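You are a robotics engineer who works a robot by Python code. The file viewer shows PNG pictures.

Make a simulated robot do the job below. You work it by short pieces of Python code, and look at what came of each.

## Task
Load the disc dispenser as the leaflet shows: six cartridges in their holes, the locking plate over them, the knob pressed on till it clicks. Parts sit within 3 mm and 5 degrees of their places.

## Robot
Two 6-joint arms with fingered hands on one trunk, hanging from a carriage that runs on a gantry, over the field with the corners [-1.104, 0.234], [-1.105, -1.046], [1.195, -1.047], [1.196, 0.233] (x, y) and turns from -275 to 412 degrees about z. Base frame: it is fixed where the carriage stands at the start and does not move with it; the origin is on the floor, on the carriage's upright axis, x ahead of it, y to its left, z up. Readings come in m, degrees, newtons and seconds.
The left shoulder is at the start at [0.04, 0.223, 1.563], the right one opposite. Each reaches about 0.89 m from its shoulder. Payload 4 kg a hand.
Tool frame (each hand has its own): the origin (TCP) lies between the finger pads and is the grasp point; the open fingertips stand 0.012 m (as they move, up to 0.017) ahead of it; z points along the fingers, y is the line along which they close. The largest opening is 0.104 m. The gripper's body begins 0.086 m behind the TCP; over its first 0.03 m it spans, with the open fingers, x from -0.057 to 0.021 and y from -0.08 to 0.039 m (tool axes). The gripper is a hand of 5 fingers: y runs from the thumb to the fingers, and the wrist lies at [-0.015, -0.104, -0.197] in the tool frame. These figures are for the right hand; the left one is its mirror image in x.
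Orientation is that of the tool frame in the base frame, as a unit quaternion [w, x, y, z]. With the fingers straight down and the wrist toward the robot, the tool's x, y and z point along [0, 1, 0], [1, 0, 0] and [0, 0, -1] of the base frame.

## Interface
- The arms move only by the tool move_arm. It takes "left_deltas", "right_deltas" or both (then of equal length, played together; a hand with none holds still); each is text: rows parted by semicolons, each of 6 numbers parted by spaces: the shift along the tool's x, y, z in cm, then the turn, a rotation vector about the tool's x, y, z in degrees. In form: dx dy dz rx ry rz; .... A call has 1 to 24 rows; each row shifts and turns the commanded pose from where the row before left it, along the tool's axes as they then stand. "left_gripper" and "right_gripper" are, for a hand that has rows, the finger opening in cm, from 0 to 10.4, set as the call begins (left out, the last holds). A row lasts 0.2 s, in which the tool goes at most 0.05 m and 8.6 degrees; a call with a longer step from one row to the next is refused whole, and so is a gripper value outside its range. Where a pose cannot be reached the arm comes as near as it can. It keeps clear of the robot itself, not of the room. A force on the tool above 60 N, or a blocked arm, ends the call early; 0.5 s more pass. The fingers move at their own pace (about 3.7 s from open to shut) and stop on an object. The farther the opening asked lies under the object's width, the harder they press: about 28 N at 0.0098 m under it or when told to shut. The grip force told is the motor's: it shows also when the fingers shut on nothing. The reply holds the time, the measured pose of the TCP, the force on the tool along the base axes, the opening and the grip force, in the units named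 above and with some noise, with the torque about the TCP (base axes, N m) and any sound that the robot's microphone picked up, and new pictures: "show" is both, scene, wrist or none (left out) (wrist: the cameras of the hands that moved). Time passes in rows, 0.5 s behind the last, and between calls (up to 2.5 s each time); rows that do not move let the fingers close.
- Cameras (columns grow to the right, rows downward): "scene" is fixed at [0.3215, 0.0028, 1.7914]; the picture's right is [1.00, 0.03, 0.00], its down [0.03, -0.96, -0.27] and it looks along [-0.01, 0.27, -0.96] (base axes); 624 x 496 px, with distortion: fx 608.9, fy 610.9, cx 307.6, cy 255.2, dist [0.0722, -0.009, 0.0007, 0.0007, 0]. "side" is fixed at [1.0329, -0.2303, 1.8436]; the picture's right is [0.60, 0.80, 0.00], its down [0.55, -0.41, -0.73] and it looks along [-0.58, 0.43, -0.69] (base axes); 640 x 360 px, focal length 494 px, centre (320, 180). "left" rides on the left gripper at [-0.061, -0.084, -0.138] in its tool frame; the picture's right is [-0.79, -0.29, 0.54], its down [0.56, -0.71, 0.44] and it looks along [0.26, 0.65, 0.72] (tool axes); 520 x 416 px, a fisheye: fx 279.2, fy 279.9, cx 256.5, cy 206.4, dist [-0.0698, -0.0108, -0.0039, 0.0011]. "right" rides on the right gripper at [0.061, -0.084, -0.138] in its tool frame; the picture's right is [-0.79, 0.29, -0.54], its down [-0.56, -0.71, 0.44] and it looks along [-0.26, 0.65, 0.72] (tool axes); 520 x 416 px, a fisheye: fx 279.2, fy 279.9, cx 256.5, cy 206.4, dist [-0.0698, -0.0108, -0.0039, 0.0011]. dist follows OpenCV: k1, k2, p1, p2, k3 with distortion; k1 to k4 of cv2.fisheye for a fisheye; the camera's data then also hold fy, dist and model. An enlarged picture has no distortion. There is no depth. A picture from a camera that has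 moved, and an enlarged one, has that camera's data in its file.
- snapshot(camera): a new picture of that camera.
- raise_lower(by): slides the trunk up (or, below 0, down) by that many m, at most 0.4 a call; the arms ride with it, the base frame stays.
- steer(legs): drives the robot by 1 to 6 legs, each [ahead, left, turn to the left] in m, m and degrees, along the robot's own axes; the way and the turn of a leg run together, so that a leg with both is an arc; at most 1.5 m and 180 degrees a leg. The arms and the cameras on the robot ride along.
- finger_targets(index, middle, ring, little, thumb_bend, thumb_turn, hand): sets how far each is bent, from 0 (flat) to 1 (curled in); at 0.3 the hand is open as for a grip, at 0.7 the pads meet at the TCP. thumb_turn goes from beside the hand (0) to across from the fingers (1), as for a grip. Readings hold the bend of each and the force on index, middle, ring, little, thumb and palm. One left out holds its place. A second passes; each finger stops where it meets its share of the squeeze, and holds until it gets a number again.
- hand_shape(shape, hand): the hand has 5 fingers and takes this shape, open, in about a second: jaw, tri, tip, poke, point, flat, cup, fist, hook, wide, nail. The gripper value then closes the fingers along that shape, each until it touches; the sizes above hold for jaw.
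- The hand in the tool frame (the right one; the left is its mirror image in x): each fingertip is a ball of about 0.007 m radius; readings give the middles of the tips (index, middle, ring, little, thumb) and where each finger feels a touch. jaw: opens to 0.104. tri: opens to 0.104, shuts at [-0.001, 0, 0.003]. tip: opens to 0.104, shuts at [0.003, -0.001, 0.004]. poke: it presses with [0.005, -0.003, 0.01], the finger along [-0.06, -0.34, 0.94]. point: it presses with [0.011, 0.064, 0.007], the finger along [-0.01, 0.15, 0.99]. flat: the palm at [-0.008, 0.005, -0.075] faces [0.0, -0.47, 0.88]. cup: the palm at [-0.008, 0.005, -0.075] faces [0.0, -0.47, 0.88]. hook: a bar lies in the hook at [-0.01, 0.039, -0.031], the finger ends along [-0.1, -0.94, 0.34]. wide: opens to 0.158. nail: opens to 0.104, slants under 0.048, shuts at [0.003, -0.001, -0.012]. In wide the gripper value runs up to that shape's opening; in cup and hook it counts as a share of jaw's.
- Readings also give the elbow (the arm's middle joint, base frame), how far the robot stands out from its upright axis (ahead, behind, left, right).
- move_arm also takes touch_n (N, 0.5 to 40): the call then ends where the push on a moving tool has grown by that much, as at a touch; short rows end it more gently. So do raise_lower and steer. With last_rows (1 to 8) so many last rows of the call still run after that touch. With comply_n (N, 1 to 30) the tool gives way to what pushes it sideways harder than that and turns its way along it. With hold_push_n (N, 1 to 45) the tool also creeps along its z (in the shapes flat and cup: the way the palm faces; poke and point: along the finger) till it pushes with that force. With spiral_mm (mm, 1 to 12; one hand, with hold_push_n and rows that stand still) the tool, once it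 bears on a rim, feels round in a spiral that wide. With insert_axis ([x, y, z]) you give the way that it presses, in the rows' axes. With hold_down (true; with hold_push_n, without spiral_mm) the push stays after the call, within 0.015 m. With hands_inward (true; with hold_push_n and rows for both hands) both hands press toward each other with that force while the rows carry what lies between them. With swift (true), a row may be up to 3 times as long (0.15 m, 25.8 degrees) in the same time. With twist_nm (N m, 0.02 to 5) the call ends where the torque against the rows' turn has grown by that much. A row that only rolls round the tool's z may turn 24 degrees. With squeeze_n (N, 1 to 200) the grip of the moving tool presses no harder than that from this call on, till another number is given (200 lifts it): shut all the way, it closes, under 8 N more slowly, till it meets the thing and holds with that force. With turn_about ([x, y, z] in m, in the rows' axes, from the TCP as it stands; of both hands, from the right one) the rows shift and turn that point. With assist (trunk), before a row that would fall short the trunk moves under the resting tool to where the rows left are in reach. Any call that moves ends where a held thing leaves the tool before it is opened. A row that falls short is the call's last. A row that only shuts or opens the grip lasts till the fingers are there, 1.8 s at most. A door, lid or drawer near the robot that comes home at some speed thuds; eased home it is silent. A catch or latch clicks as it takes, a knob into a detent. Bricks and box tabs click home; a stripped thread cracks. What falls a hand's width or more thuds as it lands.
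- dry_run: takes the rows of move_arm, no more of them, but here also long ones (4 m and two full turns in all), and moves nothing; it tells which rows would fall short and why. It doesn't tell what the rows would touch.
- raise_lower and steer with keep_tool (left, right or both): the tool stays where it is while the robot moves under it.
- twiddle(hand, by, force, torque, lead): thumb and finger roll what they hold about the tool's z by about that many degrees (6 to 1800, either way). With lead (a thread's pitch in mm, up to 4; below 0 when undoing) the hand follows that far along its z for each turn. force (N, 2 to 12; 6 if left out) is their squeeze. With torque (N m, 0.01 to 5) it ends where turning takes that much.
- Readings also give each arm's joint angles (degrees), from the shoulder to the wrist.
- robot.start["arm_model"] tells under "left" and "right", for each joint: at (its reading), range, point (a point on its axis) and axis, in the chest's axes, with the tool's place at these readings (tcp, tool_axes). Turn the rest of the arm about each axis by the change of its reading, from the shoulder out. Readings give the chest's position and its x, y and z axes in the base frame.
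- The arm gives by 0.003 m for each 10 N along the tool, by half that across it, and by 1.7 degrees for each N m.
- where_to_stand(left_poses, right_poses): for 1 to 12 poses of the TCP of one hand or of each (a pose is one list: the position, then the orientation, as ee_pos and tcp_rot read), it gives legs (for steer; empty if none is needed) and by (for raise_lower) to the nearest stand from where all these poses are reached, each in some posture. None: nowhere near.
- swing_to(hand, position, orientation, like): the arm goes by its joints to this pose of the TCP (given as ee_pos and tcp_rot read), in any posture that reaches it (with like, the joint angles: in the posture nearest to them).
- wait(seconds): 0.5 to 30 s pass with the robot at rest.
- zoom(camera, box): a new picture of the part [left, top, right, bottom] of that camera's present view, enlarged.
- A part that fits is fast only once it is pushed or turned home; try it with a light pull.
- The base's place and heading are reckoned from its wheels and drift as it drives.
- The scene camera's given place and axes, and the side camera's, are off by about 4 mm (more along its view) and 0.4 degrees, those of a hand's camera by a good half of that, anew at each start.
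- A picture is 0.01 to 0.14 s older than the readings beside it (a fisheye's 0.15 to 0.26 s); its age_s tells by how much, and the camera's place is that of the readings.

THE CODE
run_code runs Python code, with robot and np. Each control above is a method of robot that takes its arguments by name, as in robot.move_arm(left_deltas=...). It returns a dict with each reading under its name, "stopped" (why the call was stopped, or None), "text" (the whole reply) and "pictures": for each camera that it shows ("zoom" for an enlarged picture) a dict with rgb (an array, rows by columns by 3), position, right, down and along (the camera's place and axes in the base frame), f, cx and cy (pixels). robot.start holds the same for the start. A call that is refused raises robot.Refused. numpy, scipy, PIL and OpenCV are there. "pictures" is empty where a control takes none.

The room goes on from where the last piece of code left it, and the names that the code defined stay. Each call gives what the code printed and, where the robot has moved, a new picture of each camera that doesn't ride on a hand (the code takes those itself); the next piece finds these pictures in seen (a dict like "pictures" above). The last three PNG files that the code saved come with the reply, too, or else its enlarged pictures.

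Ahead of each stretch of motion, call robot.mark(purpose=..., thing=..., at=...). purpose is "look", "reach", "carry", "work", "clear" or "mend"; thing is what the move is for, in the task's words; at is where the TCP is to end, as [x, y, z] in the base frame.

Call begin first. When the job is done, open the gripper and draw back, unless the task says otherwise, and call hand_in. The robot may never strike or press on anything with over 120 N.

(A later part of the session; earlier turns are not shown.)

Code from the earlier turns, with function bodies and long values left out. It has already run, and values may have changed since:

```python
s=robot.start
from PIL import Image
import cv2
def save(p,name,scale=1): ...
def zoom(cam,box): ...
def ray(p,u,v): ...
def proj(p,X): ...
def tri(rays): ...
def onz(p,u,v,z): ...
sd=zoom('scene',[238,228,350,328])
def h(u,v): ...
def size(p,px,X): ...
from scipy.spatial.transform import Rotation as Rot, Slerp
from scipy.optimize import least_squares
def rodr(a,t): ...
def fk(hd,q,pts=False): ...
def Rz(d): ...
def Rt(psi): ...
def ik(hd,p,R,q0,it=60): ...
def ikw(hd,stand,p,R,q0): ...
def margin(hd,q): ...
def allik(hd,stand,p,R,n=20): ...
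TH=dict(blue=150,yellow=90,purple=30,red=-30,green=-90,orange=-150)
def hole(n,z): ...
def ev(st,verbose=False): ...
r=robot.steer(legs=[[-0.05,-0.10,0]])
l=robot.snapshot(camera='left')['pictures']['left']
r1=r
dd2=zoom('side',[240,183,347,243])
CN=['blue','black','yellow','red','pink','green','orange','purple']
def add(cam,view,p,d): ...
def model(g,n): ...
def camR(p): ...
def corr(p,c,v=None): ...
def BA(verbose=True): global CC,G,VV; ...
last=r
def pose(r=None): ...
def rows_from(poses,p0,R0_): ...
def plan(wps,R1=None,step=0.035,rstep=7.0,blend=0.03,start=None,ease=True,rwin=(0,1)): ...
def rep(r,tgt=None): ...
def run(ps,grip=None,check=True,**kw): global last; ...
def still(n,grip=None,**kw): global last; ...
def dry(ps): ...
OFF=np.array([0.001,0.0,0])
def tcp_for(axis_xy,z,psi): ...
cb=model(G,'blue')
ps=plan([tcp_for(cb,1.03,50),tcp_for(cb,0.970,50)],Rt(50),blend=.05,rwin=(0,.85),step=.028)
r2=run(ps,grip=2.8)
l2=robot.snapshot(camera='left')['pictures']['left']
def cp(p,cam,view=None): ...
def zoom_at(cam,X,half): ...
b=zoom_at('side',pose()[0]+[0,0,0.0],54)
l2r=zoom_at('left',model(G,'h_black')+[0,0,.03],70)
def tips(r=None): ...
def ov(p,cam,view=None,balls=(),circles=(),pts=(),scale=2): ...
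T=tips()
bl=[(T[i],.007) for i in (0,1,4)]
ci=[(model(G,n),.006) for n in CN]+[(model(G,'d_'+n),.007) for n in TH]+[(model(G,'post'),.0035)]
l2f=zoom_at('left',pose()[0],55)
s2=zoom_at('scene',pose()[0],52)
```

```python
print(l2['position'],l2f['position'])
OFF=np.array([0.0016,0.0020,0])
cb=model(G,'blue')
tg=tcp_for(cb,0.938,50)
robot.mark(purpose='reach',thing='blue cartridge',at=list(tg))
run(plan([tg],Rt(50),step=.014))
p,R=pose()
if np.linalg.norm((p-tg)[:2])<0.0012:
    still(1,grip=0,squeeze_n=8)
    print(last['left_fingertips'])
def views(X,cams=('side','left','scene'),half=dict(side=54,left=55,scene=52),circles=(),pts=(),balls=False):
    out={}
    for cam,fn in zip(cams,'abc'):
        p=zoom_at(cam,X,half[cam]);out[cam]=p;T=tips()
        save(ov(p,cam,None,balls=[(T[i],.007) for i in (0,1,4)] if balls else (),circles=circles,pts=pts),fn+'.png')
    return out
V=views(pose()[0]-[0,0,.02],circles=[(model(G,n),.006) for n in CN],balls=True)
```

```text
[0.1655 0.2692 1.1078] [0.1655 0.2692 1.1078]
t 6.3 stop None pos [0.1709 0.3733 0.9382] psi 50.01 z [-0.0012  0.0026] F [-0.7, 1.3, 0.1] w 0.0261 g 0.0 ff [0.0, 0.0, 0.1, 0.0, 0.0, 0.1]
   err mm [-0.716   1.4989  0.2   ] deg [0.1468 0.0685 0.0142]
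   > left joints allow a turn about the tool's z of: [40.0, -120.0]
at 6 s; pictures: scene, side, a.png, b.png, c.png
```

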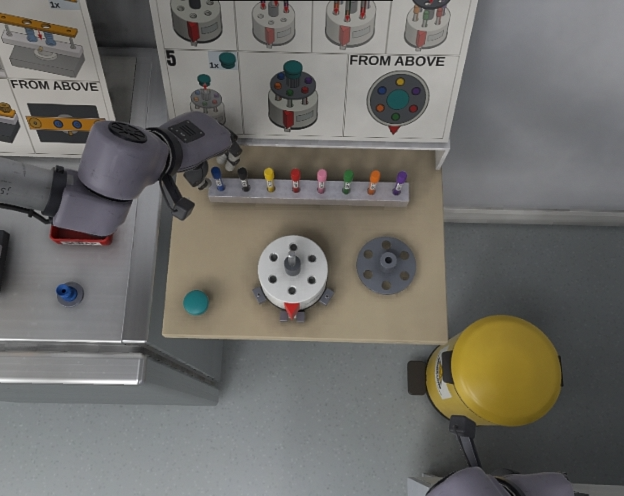

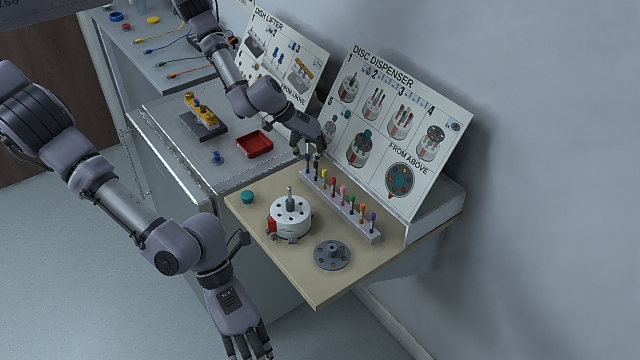

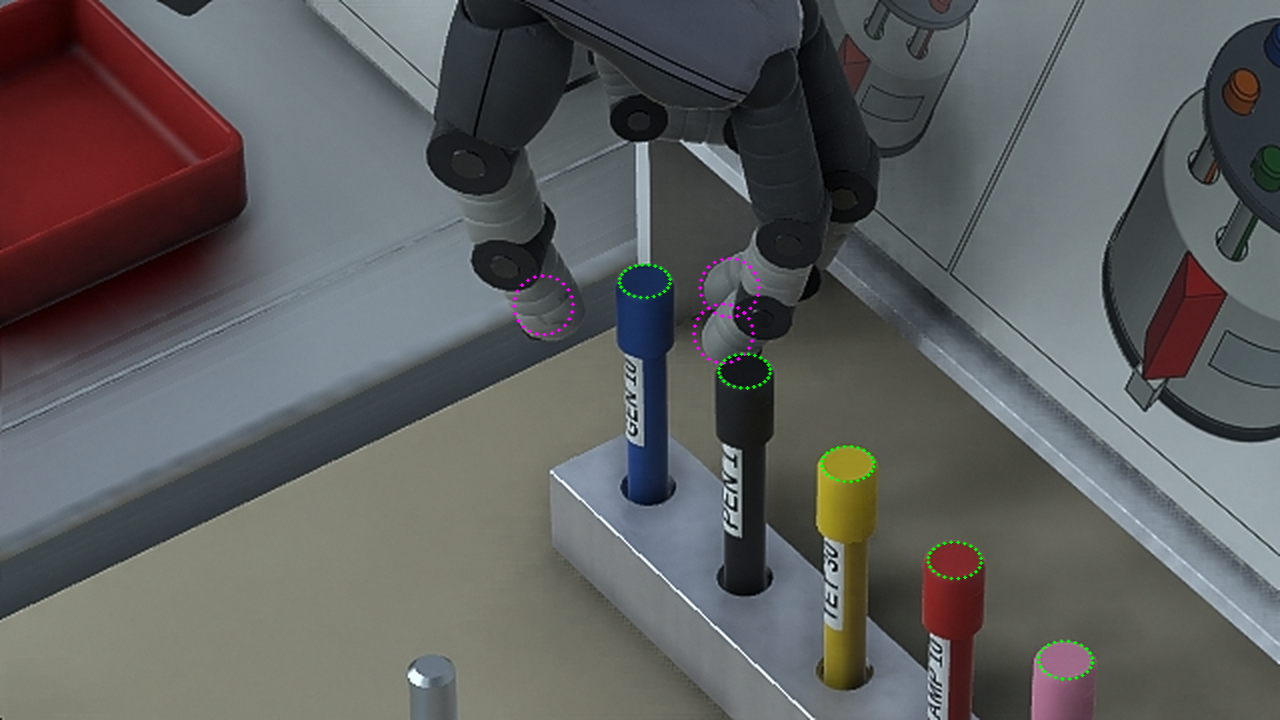

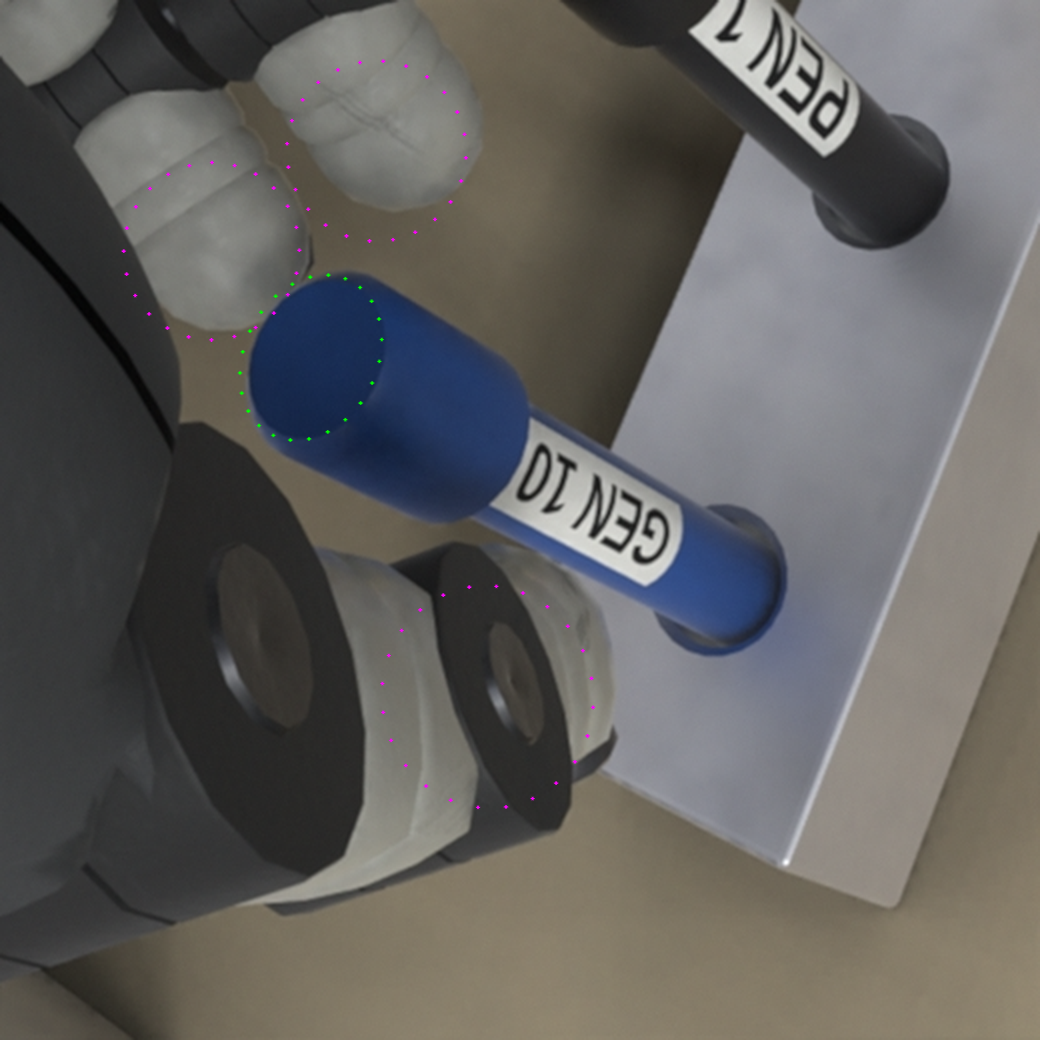

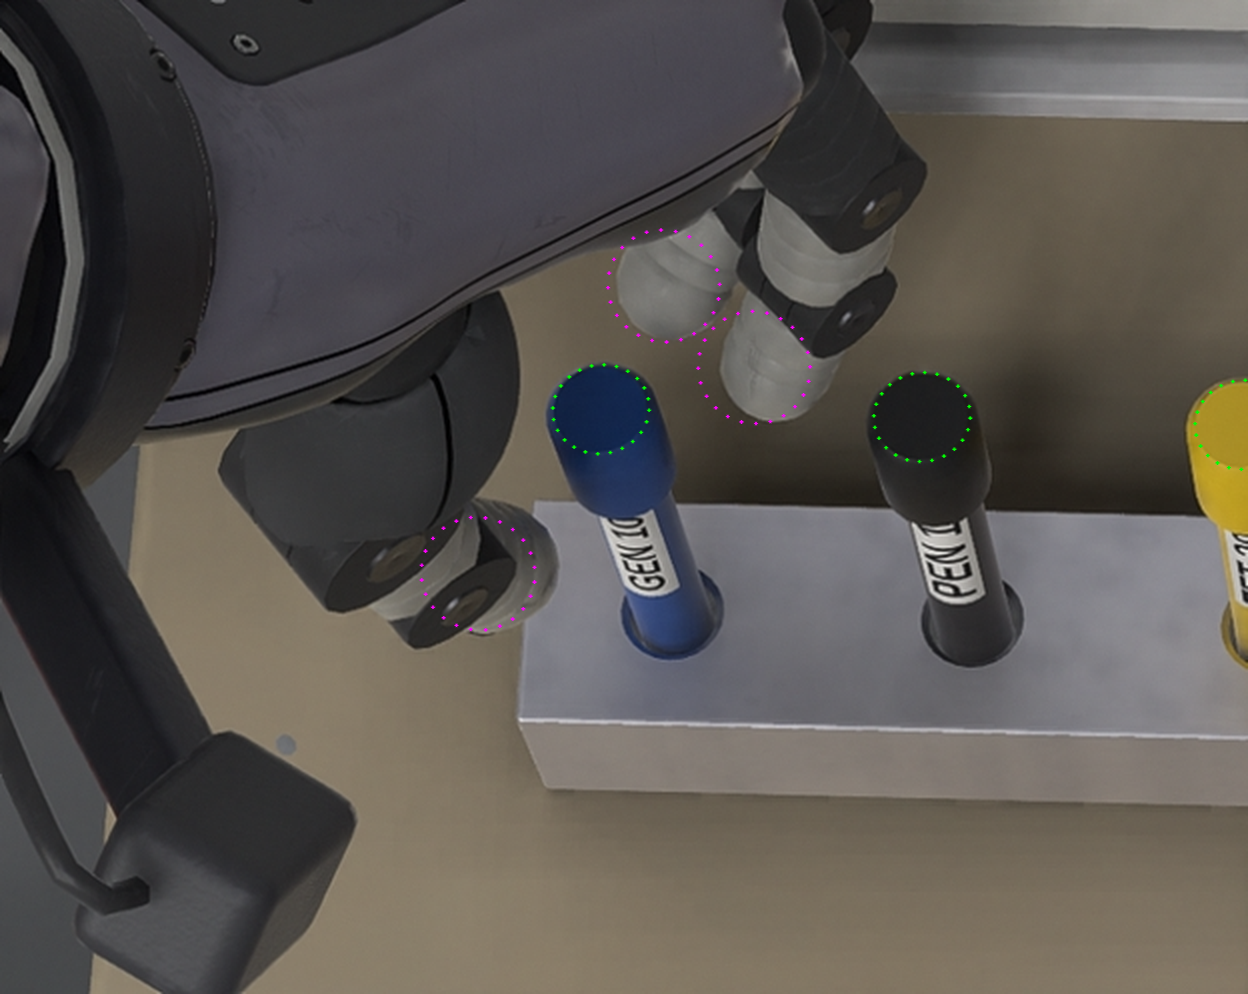

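```python
l3=robot.snapshot(camera='left')['pictures']['left'];r3=last
for rr,pp in [(s,s['pictures']['left']),(r1,l),(r2,l2),(r3,V['left']),(r3,l3)]:
    p,R=pose(rr);print(R.T@(pp['position']-p),np.degrees(Rot.from_matrix(R.T@camR(pp)).as_rotvec()),pp['position'],rr['chest position'])
print(robot.dry_run(left_deltas='0 0 0 0 0 0'))
print(tips())
print(last['text'])
```

```text
[-0.0617 -0.0848 -0.1364] [ -35.1458  -47.4938 -140.8334] [0.2459 0.3087 1.2872] [-0.0002, 0.0003, 1.5617]
[-0.061  -0.0852 -0.1372] [ -35.1246  -47.5757 -140.676 ] [0.1967 0.2098 1.2877] [-0.0483, -0.0991, 1.5626]
[-0.0599 -0.0837 -0.1378] [ -35.0566  -47.516  -140.9538] [0.1655 0.2692 1.1078] [-0.0485, -0.0994, 1.5626]
[-0.0612 -0.0843 -0.136 ] [ -35.0321  -47.6146 -140.8239] [0.1638 0.269  1.0739] [-0.0485, -0.0993, 1.5626]
[-0.0612 -0.0843 -0.136 ] [ -35.0321  -47.6146 -140.8239] [0.1638 0.269  1.0739] [-0.0485, -0.0993, 1.5626]
{'stopped': None, 'text': 'every row is in reach\nleft fingertips at the last pose, as now bent (base frame): [[0.19, 0.385, 0.933], [0.177, 0.396, 0.933], [0.146, 0.384, 0.993], [0.132, 0.392, 0.998], [0.157, 0.356, 0.934]]', 'every row is in reach': '', 'left fingertips at the last pose, as now bent (base frame)': [[0.19, 0.385, 0.933], [0.177, 0.396, 0.933], [0.146, 0.384, 0.993], [0.132, 0.392, 0.998], [0.157, 0.356, 0.934]], 'pictures': {}}
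[[0.1889 0.3848 0.9339]
 [0.1769 0.3954 0.9345]
 [0.1469 0.3846 0.9946]
 [0.1331 0.3924 0.9991]
 [0.1563 0.3555 0.9352]]
time_s: 6.3
left_ee_pos: [0.1709, 0.3733, 0.9382]
left_tcp_rot: [-0.001, 0.342, 0.94, 0.001]
left_force: [-0.7, 1.3, 0.1]
left_torque: [0.0, 0.0, 0.0]
left_width: 0.0261
left_grip_force: 0.0
left_shape: tri
left_bend: [0.59, 0.59, 0.95, 0.96, 0.6, 1.0]
left_finger forces: [0.0, 0.0, 0.1, 0.0, 0.0, 0.1]
left_fingertips: [[-0.0064, 0.0204, 0.0043], [0.0096, 0.0208, 0.0037], [0.0258, -0.0067, -0.0563], [0.0414, -0.0096, -0.0608], [-0.0003, -0.023, 0.003]]
left_joint angles: [-36.9, 22.6, 0.0, 93.7, -24.3, -41.3, 83.1]
left_elbow: [-0.1736, 0.2557, 1.2918]
right_ee_pos: [0.5714, -0.0504, 0.9823]
right_tcp_rot: [0.0, 0.707, 0.707, 0.0]
right_force: [0.8, -0.1, -0.3]
right_torque: [0.02, 0.02, -0.03]
right_width: 0.1037
right_grip_force: 0.1
right_shape: jaw
right_bend: [0.3, 0.3, 0.3, 0.3, 0.3, 0.98]
right_finger forces: [0.0, 0.0, 0.1, 0.0, 0.0, 0.0]
right_fingertips: [[0.0109, 0.0583, 0.0028], [-0.0096, 0.059, 0.0047], [-0.031, 0.0591, -0.0004], [-0.0548, 0.0553, -0.018], [0.0001, -0.0586, 0.002]]
right_joint angles: [48.0, -18.7, 0.0, 13.0, 141.6, 30.3, -141.9]
right_elbow: [0.2534, -0.2119, 1.3655]
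left joints allow a turn about the tool's z of: [40.0, -120.0]
trunk travel left (down, up): [-0.736, 0.064]
robot x, y, heading: [-0.05, -0.0999, 0.0]
stands out: [0.696, 0.202, 0.531, 0.293]
chest position: [-0.0485, -0.0993, 1.5626]
chest axes: [[1.0, -0.0001, 0.0], [0.0001, 1.0, 0.0], [0.0, 0.0, 1.0]]
at 6 s; pictures: scene, side
```

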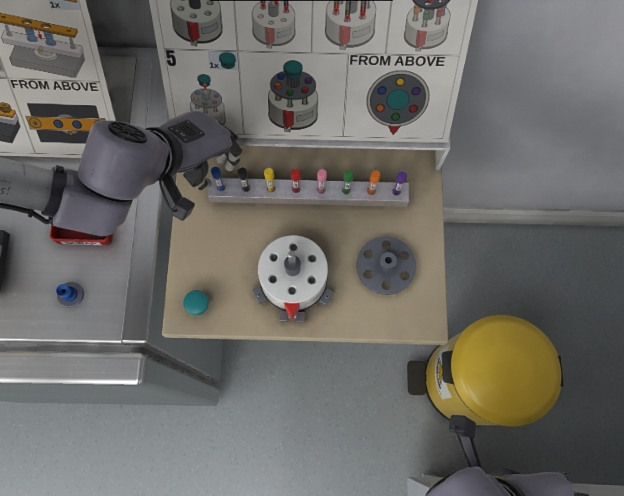

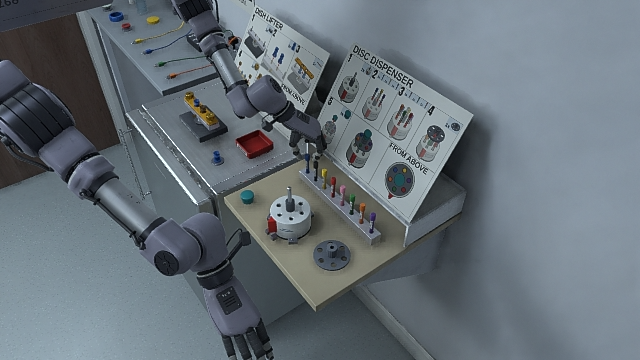

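```python
TC=np.array([-0.061,-0.0845,-0.1369]);RC=Rot.from_rotvec(np.radians([-35.09,-47.55,-140.82])).as_matrix()
def cam_tcp(p):
    R=camR(p)@RC.T;return np.array(p['position'])-R@TC,R
cmd=[tg+np.array([-0.0006,0.0012,0]),Rot.from_rotvec(np.radians([0.05,0.03,0.08])).as_matrix()@Rt(50)]
ERR=[]
def logerr():
    p,R=pose();pc=robot.snapshot(camera='left')['pictures']['left'];p2=np.array(pc['position'])-cmd[1]@TC;R2=cam_tcp(pc)[1]
    e=[np.r_[(a-cmd[0])*1000,np.degrees(Rot.from_matrix(B@cmd[1].T).as_rotvec())] for a,B in ((p,R),(p2,R2))]
    ERR.extend(e);print('   vs cmd: ee',np.round(e[0],2),'cam',np.round(e[1],2))
_plan=plan
def plan(wps,R1=None,**kw):
    kw.setdefault('start',tuple(cmd));return _plan(wps,R1,**kw)
def run(ps,grip=None,**kw):
    global last
    rows=rows_from(ps,*cmd)
    if grip is not None: kw['left_gripper']=grip
    last=robot.move_arm(left_deltas=rows,**kw);rep(last);cmd[:]=ps[-1];logerr()
    if last['stopped'] or np.linalg.norm(pose()[0]-cmd[0])>.003:
        e=(ERR.pop()+ERR.pop())/2;cmd[0]=cmd[0]+e[:3]/1000
        if np.linalg.norm(e[3:])>.6: cmd[1]=pose()[1]
        print('   cmd reset',cmd[0])
    return last
def dry(ps): return robot.dry_run(left_deltas=rows_from(ps,*cmd))['text']
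p1=cmd[0]+Rt(50)@np.array([0.0005,-0.0006,0])
run([(p1,Rt(50))]*2,grip=0,squeeze_n=8)
print(last['left_fingertips'])
V=views(cmd[0]-[0,0,.02],circles=[(model(G,n),.006) for n in CN])
```

```text
t 7.2 stop None pos [0.1699 0.3727 0.9381] psi 50.01 z [-0.0005  0.0044] F [-0.2, -0.2, 1.0] w 0.0057 g 0.1 ff [1.2, 0.0, 0.0, 0.0, 1.3, 0.0]
   > left_touch: [[-0.0025, 0.0057, 0.0047], -, -, -, [-0.0015, -0.0061, 0.004]]
   > left joints allow a turn about the tool's z of: [40.0, -120.0]
   vs cmd: ee [-0.35 -0.16  0.1   0.25  0.03  0.01] cam [-2.26  0.78 -0.3   0.13  0.01 -0.07]
[[-0.0061, 0.0108, 0.0048], [0.0098, 0.0109, 0.0047], [0.0258, -0.0067, -0.0563], [0.0414, -0.0096, -0.0608], [-0.0002, -0.0136, 0.0043]]
at 7 s; pictures: scene, side, a.png, b.png, c.png
```

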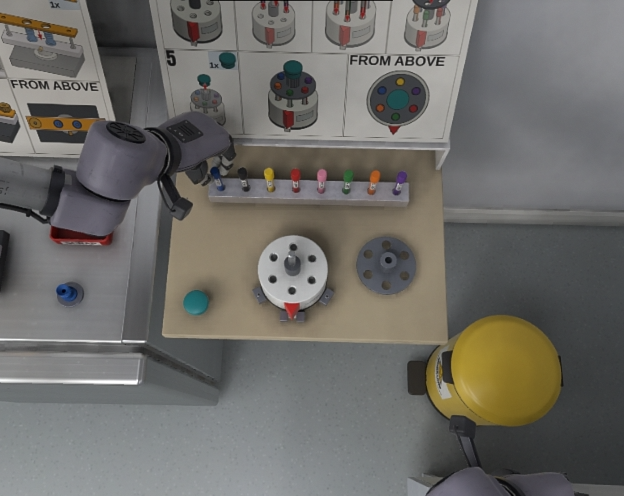

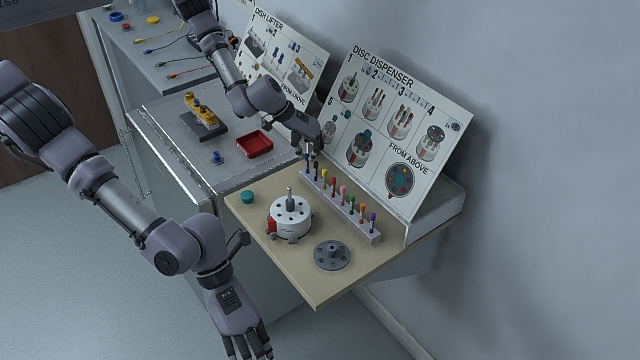

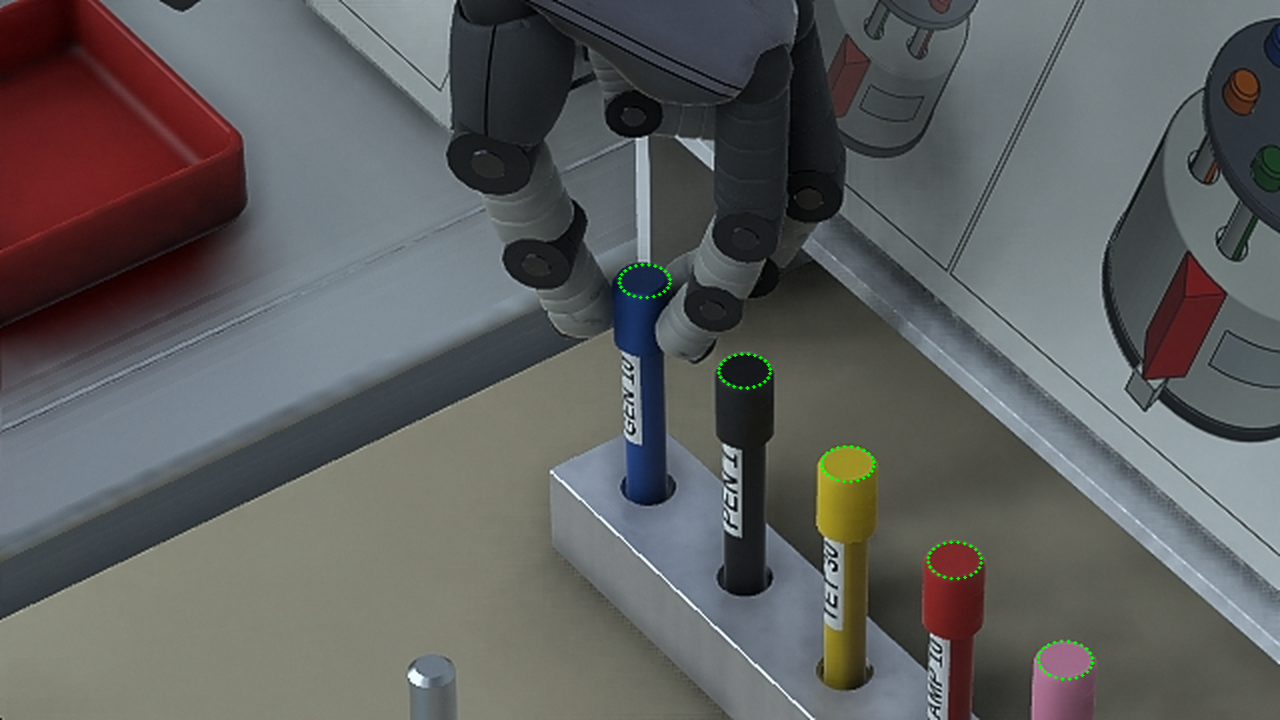

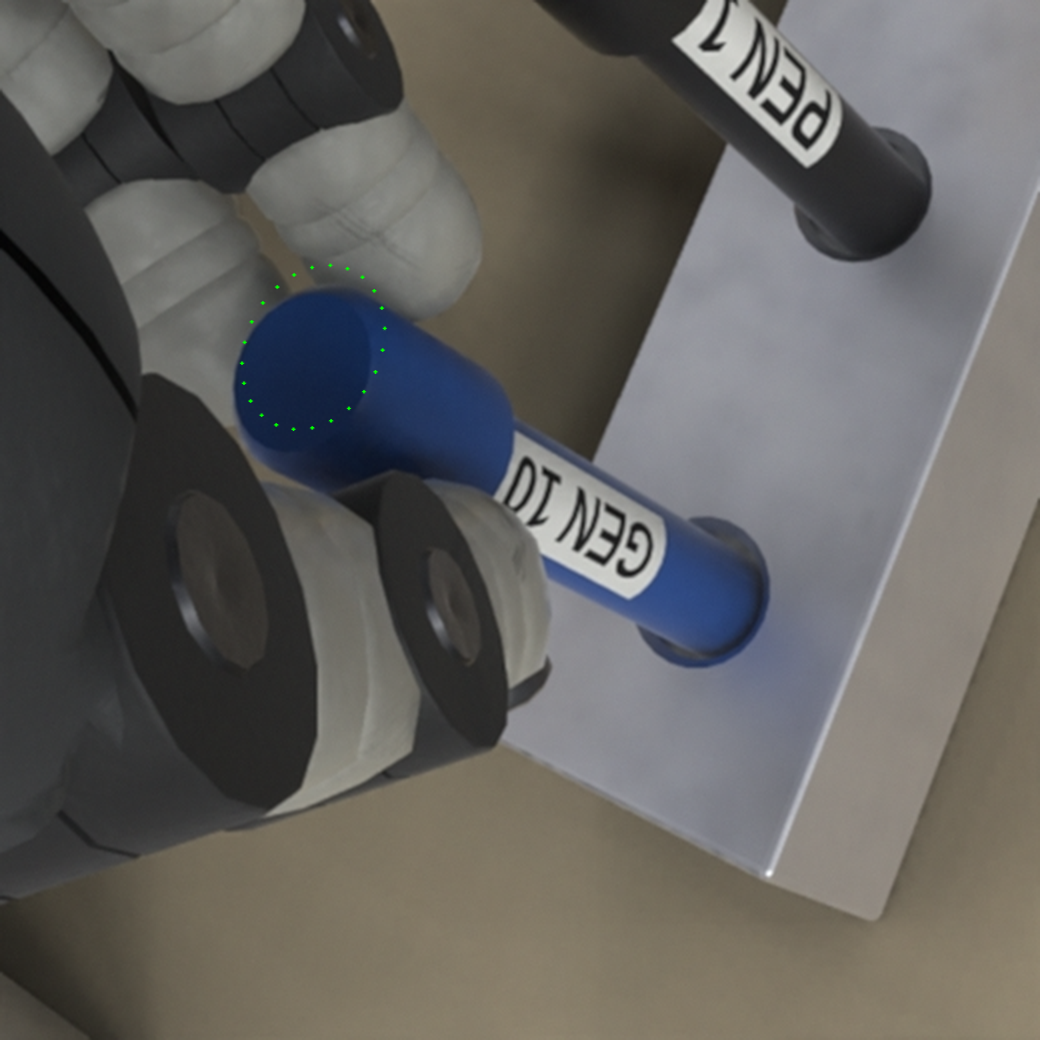

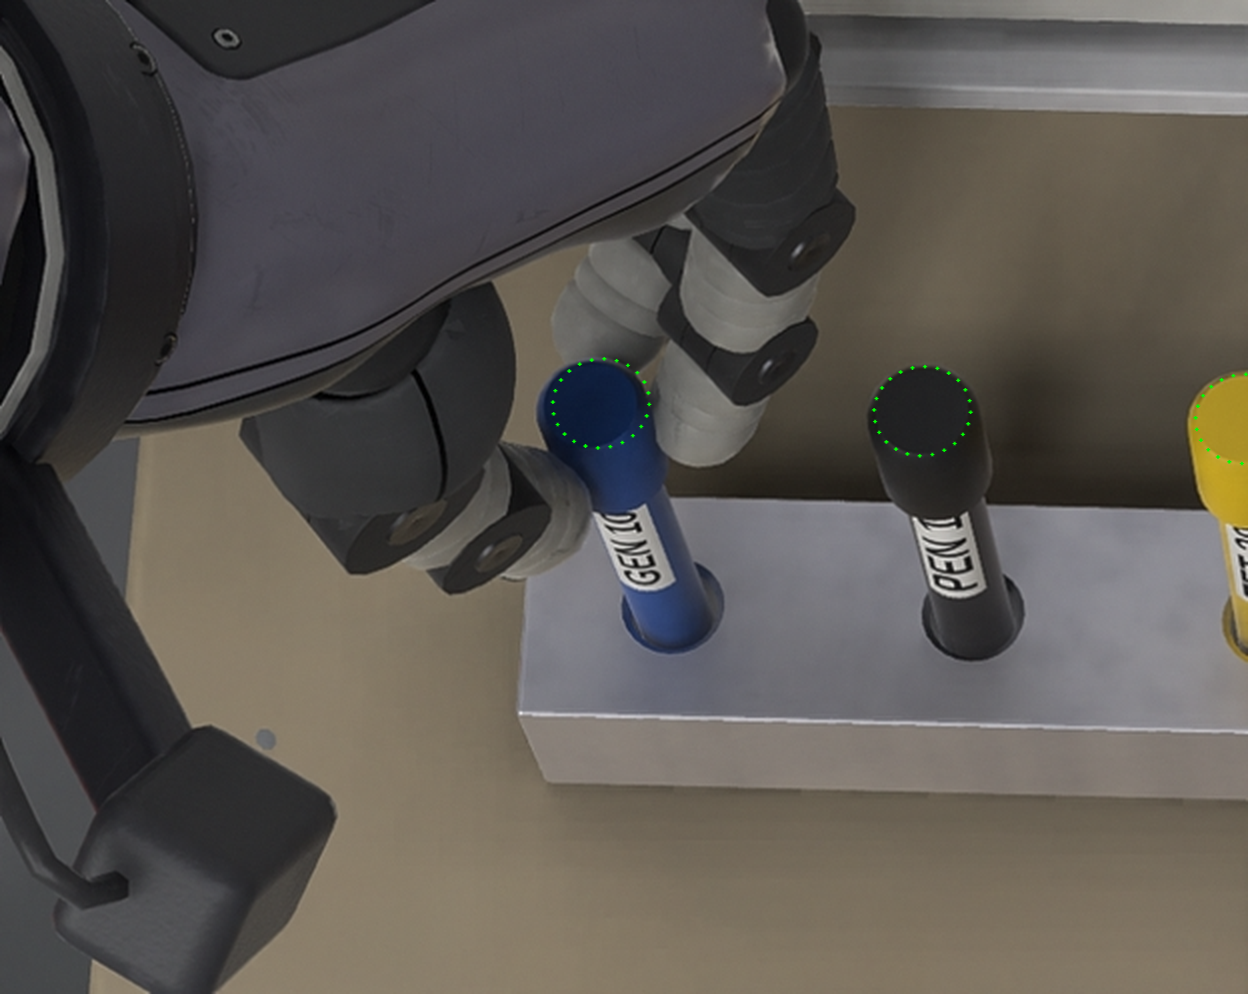

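```python
hb=model(G,'d_blue');OFF=np.array([0.001,0.001,0])
tg=tcp_for(hb,1.008,50)
robot.mark(purpose='carry',thing='blue cartridge',at=list(tcp_for(hb,0.95,50)))
p0=cmd[0].copy();R=Rt(50)
lift=[(p0,R),(p0+[0,0,.004],R),(p0+[0,0,.014],R),(p0+[0,0,.03],R)]
ps=lift+plan([np.r_[p0[:2],1.022],tg+[0,0,.012],tg],R,start=lift[-1],blend=[.035,.012],step=.03)
print(len(ps),dry(ps))
run(ps);print(last['left_fingertips'])
V=views(np.r_[hb[:2],0.955],half=dict(side=70,left=65,scene=52),circles=[(model(G,'d_'+n),.007) for n in TH])
```

```text
13 every row is in reach
left fingertips at the last pose, as now bent (base frame): [[0.274, 0.254, 1.003], [0.262, 0.265, 1.004], [0.238, 0.261, 1.064], [0.224, 0.269, 1.069], [0.254, 0.24, 1.004]]
t 10.4 stop None pos [0.2627 0.2489 1.0085] psi 49.87 z [ 0.0012 -0.0026] F [-0.3, -0.2, -0.8] w 0.0021 g 6.6 ff [5.6, 2.0, 0.0, 0.0, 7.1, 0.0]
   > left_touch: [[-0.0046, 0.0054, 0.0045], [0.0054, 0.0046, 0.0035], -, -, [-0.0008, -0.0079, 0.0043]]
   > left joints allow a turn about the tool's z of: [180.0, -80.0]
   vs cmd: ee [-0.12 -0.55  0.5  -0.15 -0.07 -0.13] cam [-1.53 -0.11  1.9  -0.37 -0.09 -0.05]
[[-0.0061, 0.0095, 0.0054], [0.0098, 0.0083, 0.0046], [0.0265, -0.0052, -0.0668], [0.043, -0.0067, -0.0713], [0.0, -0.0121, 0.0044]]
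at 10 s; pictures: scene, side, a.png, b.png, c.png
```

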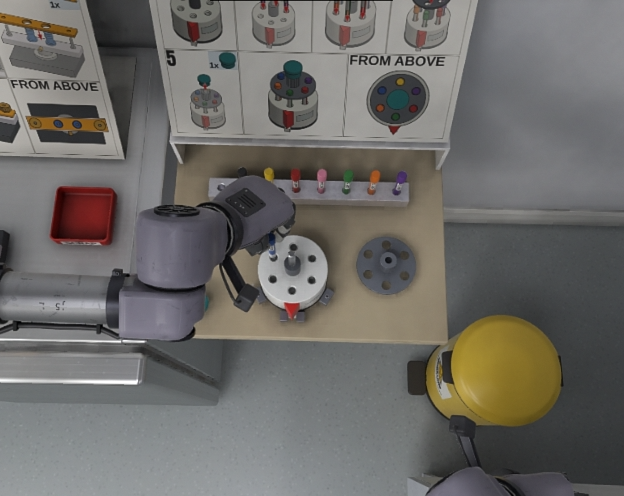

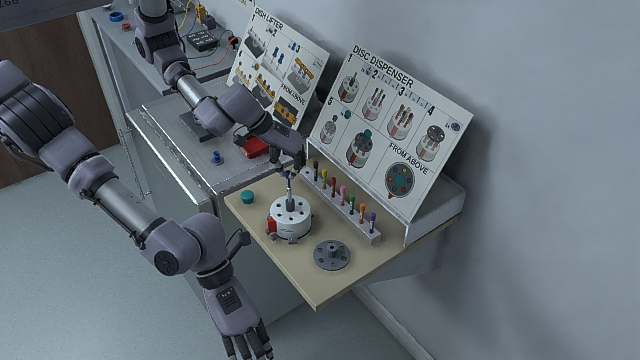

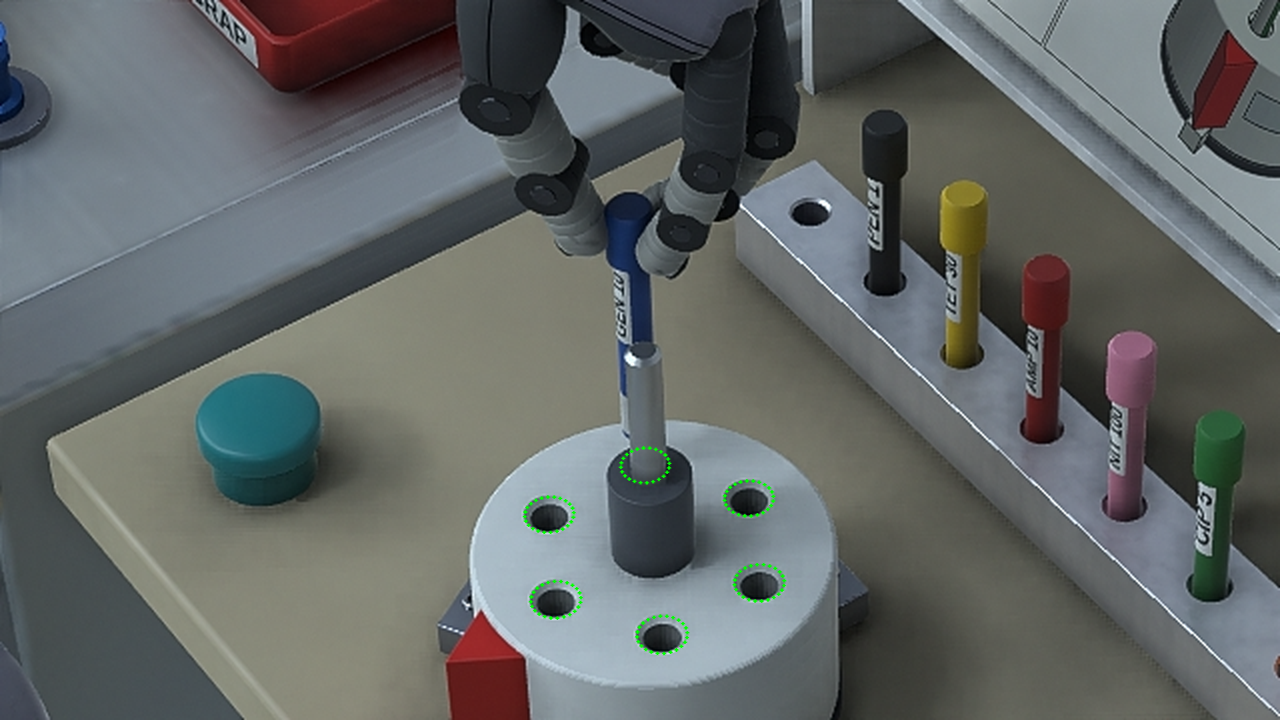

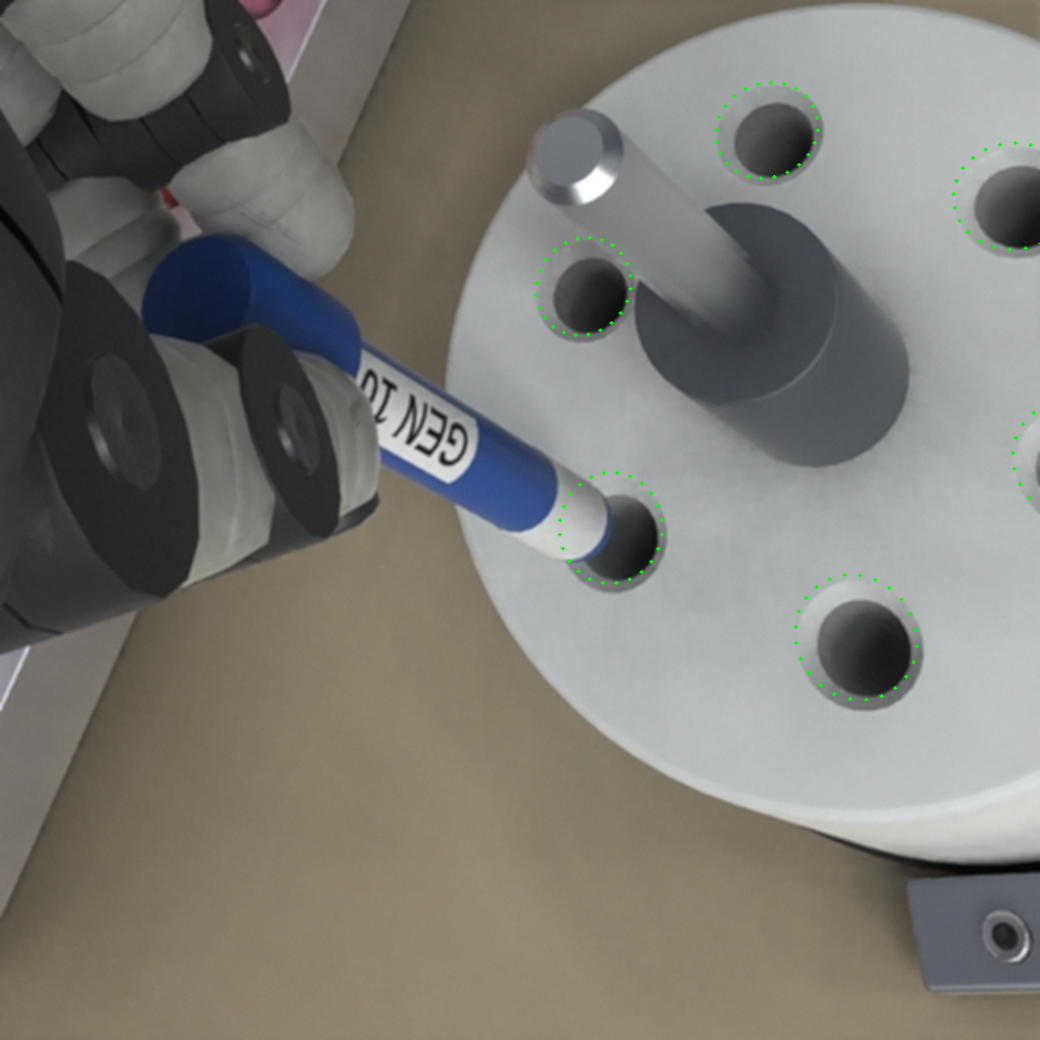

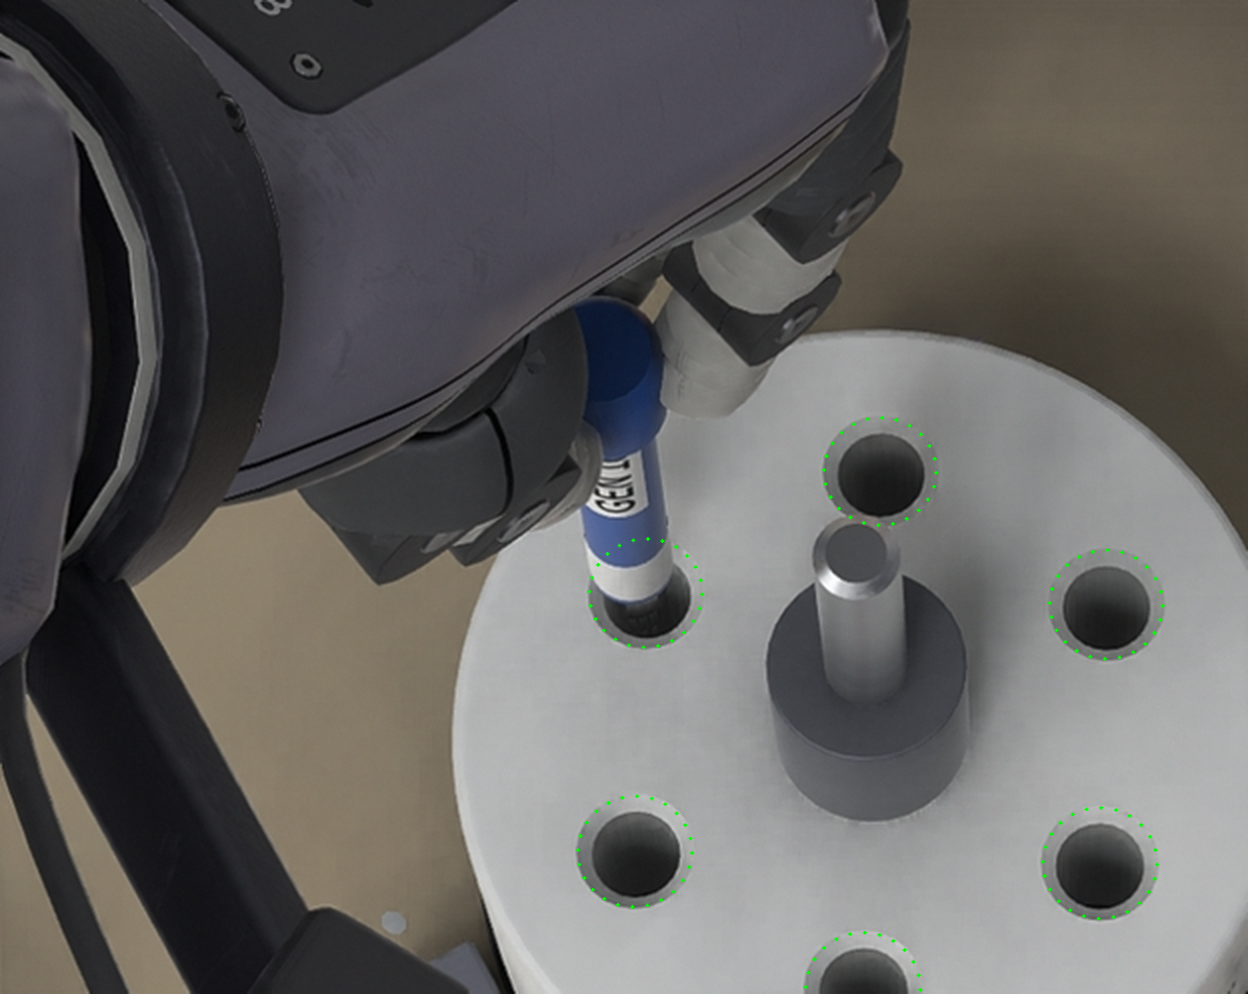

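```python
from scipy.ndimage import map_coordinates, gaussian_filter, gaussian_filter1d
HUE=dict(blue=221,yellow=50,red=0,green=128,orange=25,purple=270,knob=182)
def prof(img,uv,n,rng):
    t=np.arange(-rng-3,rng+3.01,.25);xy=uv[:,None,:]+t[None,:,None]*n[:,None,:]
    ok=(xy[...,0].min(1)>0)&(xy[...,1].min(1)>0)&(xy[...,0].max(1)<img.shape[1]-1)&(xy[...,1].max(1)<img.shape[0]-1)
    return t,np.stack([map_coordinates(img[...,c],[xy[...,1],xy[...,0]],order=1) for c in range(3)],-1),ok
def iscol(rgb,name):
    hsv=cv2.cvtColor((rgb/255).astype(np.float32),cv2.COLOR_RGB2HSV)
    dh=np.abs((hsv[...,0]-HUE[name]+180)%360-180)
    return (dh<(11 if name in('red','orange','yellow') else 22))&(hsv[...,1]>(.5 if name in('orange','yellow') else .38))&(hsv[...,2]>.08)
def pj(q,X):
    X=np.atleast_2d(X)-q['position'];z=X@q['along'];return np.c_[q['f']*(X@q['right'])/z+q['cx'],q['f']*(X@q['down'])/z+q['cy']]
def circ_edges(p,q,C,rad,rng,mode,n=48,thr=3):
    t=np.linspace(0,2*np.pi,n,endpoint=False);U=np.c_[np.cos(t),np.sin(t),0*t];X=C+rad*U
    uv=pj(q,X);tg=pj(q,X+1e-4*np.c_[-U[:,1],U[:,0],0*t])-uv;N=np.c_[tg[:,1],-tg[:,0]];N/=np.linalg.norm(N,axis=1)[:,None]
    N*=np.sign(((uv-pj(q,C))*N).sum(1))[:,None]
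    tt,pr,ok=prof(p['rgb'].astype(float),uv,N,rng);g=gaussian_filter1d(pr,3,axis=1,order=1)*4
    if mode=='dark': sc_=g.mean(-1)*(np.roll(np.ptp(pr,axis=-1),8,1)<30)*(np.roll(np.ptp(pr,axis=-1),-8,1)<30)
    elif mode=='any': sc_=np.linalg.norm(g,axis=-1)
    else:
        m=iscol(pr,mode);sc_=np.linalg.norm(g,axis=-1)*np.roll(m,10,1)*~np.roll(m,-10,1)
    sc_[:,np.abs(tt)>rng]=0;k=sc_.argmax(1);ok&=(sc_.max(1)>thr)&(np.abs(tt[k])<rng-.1)
    return X[ok],(uv+tt[k][:,None]*N)[ok],N[ok]
def fit_holes(p,cam,hz,hr,free=('xy',),names=None):
    q=cp(p,cam);E=[circ_edges(p,q,model(G,'d_'+n)-[0,0,hz],hr,3,'dark') for n in (names or TH)]
    return E
# chamfer depth and bore radius from the fixed cameras
EE=[]
for p,cam,ns in ((sd,'scene',list(TH)),(dd2,'side',[n for n in TH if n!='blue'])):
    q=cp(p,cam)
    for n in ns:
        C=model(G,'d_'+n)-[0,0,.002];X,uv,N=circ_edges(p,q,C,.0055,2,'dark');EE.append((q,C,X,uv,N))
so=least_squares(lambda x:np.concatenate([((pj(q,C+(X-C)*x[3]/5.5+x[:3]/1000)-uv)*N).sum(1) for q,C,X,uv,N in EE]),[0,0,0,5.5],loss='cauchy',f_scale=.3);print('bore',so.x,np.std(so.fun))
HZ=.002-so.x[2]/1000;HR=so.x[3]/1000;HXY=np.r_[so.x[:2]/1000,0]
def refine_hand(p,empty,filled=(),verbose=True):
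    v=np.zeros(6)
    for rng in (8,4,2):
        q=corr(p,CC['left'],v)
        E=[circ_edges(p,q,model(G,'d_'+n)+HXY-[0,0,HZ],HR,rng,'dark',thr=6) for n in empty]
        E+=[circ_edges(p,q,model(G,'collar'),.012,rng,'dark',thr=12)]
        X,uv,N=[np.concatenate(a) for a in zip(*E)]
        so=least_squares(lambda x:np.r_[((pj(corr(p,CC['left'],x),X)-uv)*N).sum(1),x[:3]/.0008,x[3:]/.002],v,loss='soft_l1' if rng>4 else 'cauchy',f_scale=.7,x_scale=.001);v=so.x
    if verbose: print('hand cam refine',v*1000,len(X),'med',np.median(np.abs(so.fun)))
    return corr(p,CC['left'],v),v
def sil(q,x,zs,rad,z0):
    A=np.c_[x[0]+x[2]*(zs-z0),x[1]+x[3]*(zs-z0),zs];d=np.array([x[2],x[3],1.])
    w=np.cross(A-q['position'],d);w/=np.linalg.norm(w,axis=1)[:,None]
    return pj(q,np.r_[A+w*rad[:,None],A-w*rad[:,None]]),pj(q,np.r_[A,A])
def fit_cart(PQ,name,xy,ztop,zlow,z0=None,rngs=(.003,.0015,.0007)):
    z0=ztop-.088 if z0 is None else z0
    zs=np.r_[np.arange(ztop-.017,ztop-.002,.001),np.arange(zlow,ztop-.026,.001)];rad=np.where(zs>ztop-.02,.007,.005)
    x=np.r_[xy[:2],0,0]
    for rg in rngs:
        E=[]
        for p,q in PQ:
            uv,ax=sil(q,x,zs,rad,z0);tg=ax[1]-ax[0];N=np.tile([tg[1],-tg[0]]/np.linalg.norm(tg),(len(uv),1));N*=np.sign(((uv-ax)*N).sum(1))[:,None]
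            k_=np.abs(((uv-ax)*N).sum(1))[-1]/rad[-1];rng=max(2,rg*k_)
            tt,pr,ok=prof(p['rgb'].astype(float),uv,N,rng);g=gaussian_filter1d(pr,3,axis=1,order=1)*4
            m=iscol(pr,name);sc_=np.linalg.norm(g,axis=-1)*np.roll(m,8,1)*~np.roll(m,-10,1);sc_[:,np.abs(tt)>rng]=0
            k=sc_.argmax(1);ok&=(sc_.max(1)>8)&(np.abs(tt[k])<rng-.3)
            E.append((q,ok,(uv+tt[k][:,None]*N),N,k_/1000))
        f=lambda x:np.r_[np.concatenate([(((sil(q,x,zs,rad,z0)[0]-uv)*N).sum(1)/k)[ok] for q,ok,uv,N,k in E]),x[2:]/.3]
        so=least_squares(f,x,loss='soft_l1' if rg>.002 else 'cauchy',f_scale=.12,x_scale=[.001,.001,.02,.02]);x=so.x
    sdv=np.sqrt(np.diag(np.linalg.pinv(so.jac.T@so.jac)))*.15
    print(name,'axis at z %.3f'%z0,x[:2],'tilt deg',np.degrees(x[2:]),'n',[(int(e[1][:len(zs)].sum()),int(e[1][len(zs):].sum())) for e in E],'med mm %.3f'%np.median(np.abs(so.fun)),'sd mm',sdv[:2]*1000)
    ims=[]
    for (p,q),e in zip(PQ,E):
        im=cv2.resize(p['rgb'],None,fx=2,fy=2,interpolation=cv2.INTER_CUBIC)
        for u,v in (sil(q,x,zs,rad,z0)[0][::3]+.5)*2-.5: cv2.circle(im,(int(u*8),int(v*8)),9,(0,255,255),-1,cv2.LINE_AA,3)
        for u,v in (e[2][e[1]]+.5)*2-.5: cv2.circle(im,(int(u*8),int(v*8)),6,(255,0,255),-1,cv2.LINE_AA,3)
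        t=np.linspace(0,6.283,24)
        for n in TH:
            for u,v in (pj(q,model(G,'d_'+n)+.007*np.c_[np.cos(t),np.sin(t),0*t])+.5)*2-.5: cv2.circle(im,(int(u*8),int(v*8)),9,(0,255,0),-1,cv2.LINE_AA,3)
        ims.append(im)
    for im,fn in zip(ims,'abc'): save(im,fn+'.png')
    return x
ql,v=refine_hand(V['left'],[n for n in TH if n!='blue'])
ztop=cmd[0][2]+0.0058
PQ=[(V['side'],cp(V['side'],'side')),(V['left'],ql),(V['scene'],cp(V['scene'],'scene'))]
x=fit_cart(PQ[1:],'blue',hb,ztop,ztop-.07)
x=fit_cart(PQ[::2],'blue',hb,ztop,ztop-.07)
x=fit_cart(PQ,'blue',hb,ztop,ztop-.07)
print('hole',hb,'tip off mm',(x[:2]-hb[:2])*1000)
print('tip',tri([ray(ql,*h(570,519)),ray(PQ[2][1],*h(631,562))]))
```

```text
bore [ 0.0918 -0.0439  0.4463  5.4068] 0.27645560855714707
hand cam refine [-0.9579 -0.9411  1.0566 -0.9009  2.9297 -1.1   ] 197 med 0.02083363888588449
blue axis at z 0.926 [0.2619 0.2508] tilt deg [ 0.5236 -0.8032] n [(32, 31), (21, 11)] med mm 0.071 sd mm [0.0548 0.3488]
blue axis at z 0.926 [0.2619 0.2507] tilt deg [ 0.4287 -0.5201] n [(30, 29), (21, 11)] med mm 0.140 sd mm [0.0995 0.1509]
blue axis at z 0.926 [0.2619 0.2507] tilt deg [ 0.5328 -0.5505] n [(29, 29), (33, 30), (21, 11)] med mm 0.110 sd mm [0.0539 0.1123]
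hole [0.2627 0.2509 0.913 ] tip off mm [-0.7794 -0.1964]
tip (array([0.2617, 0.2509, 0.9261]), [0.00013483030326215265, 0.00013483030326220802])
at 10 s; pictures: a.png, b.png, c.png
```

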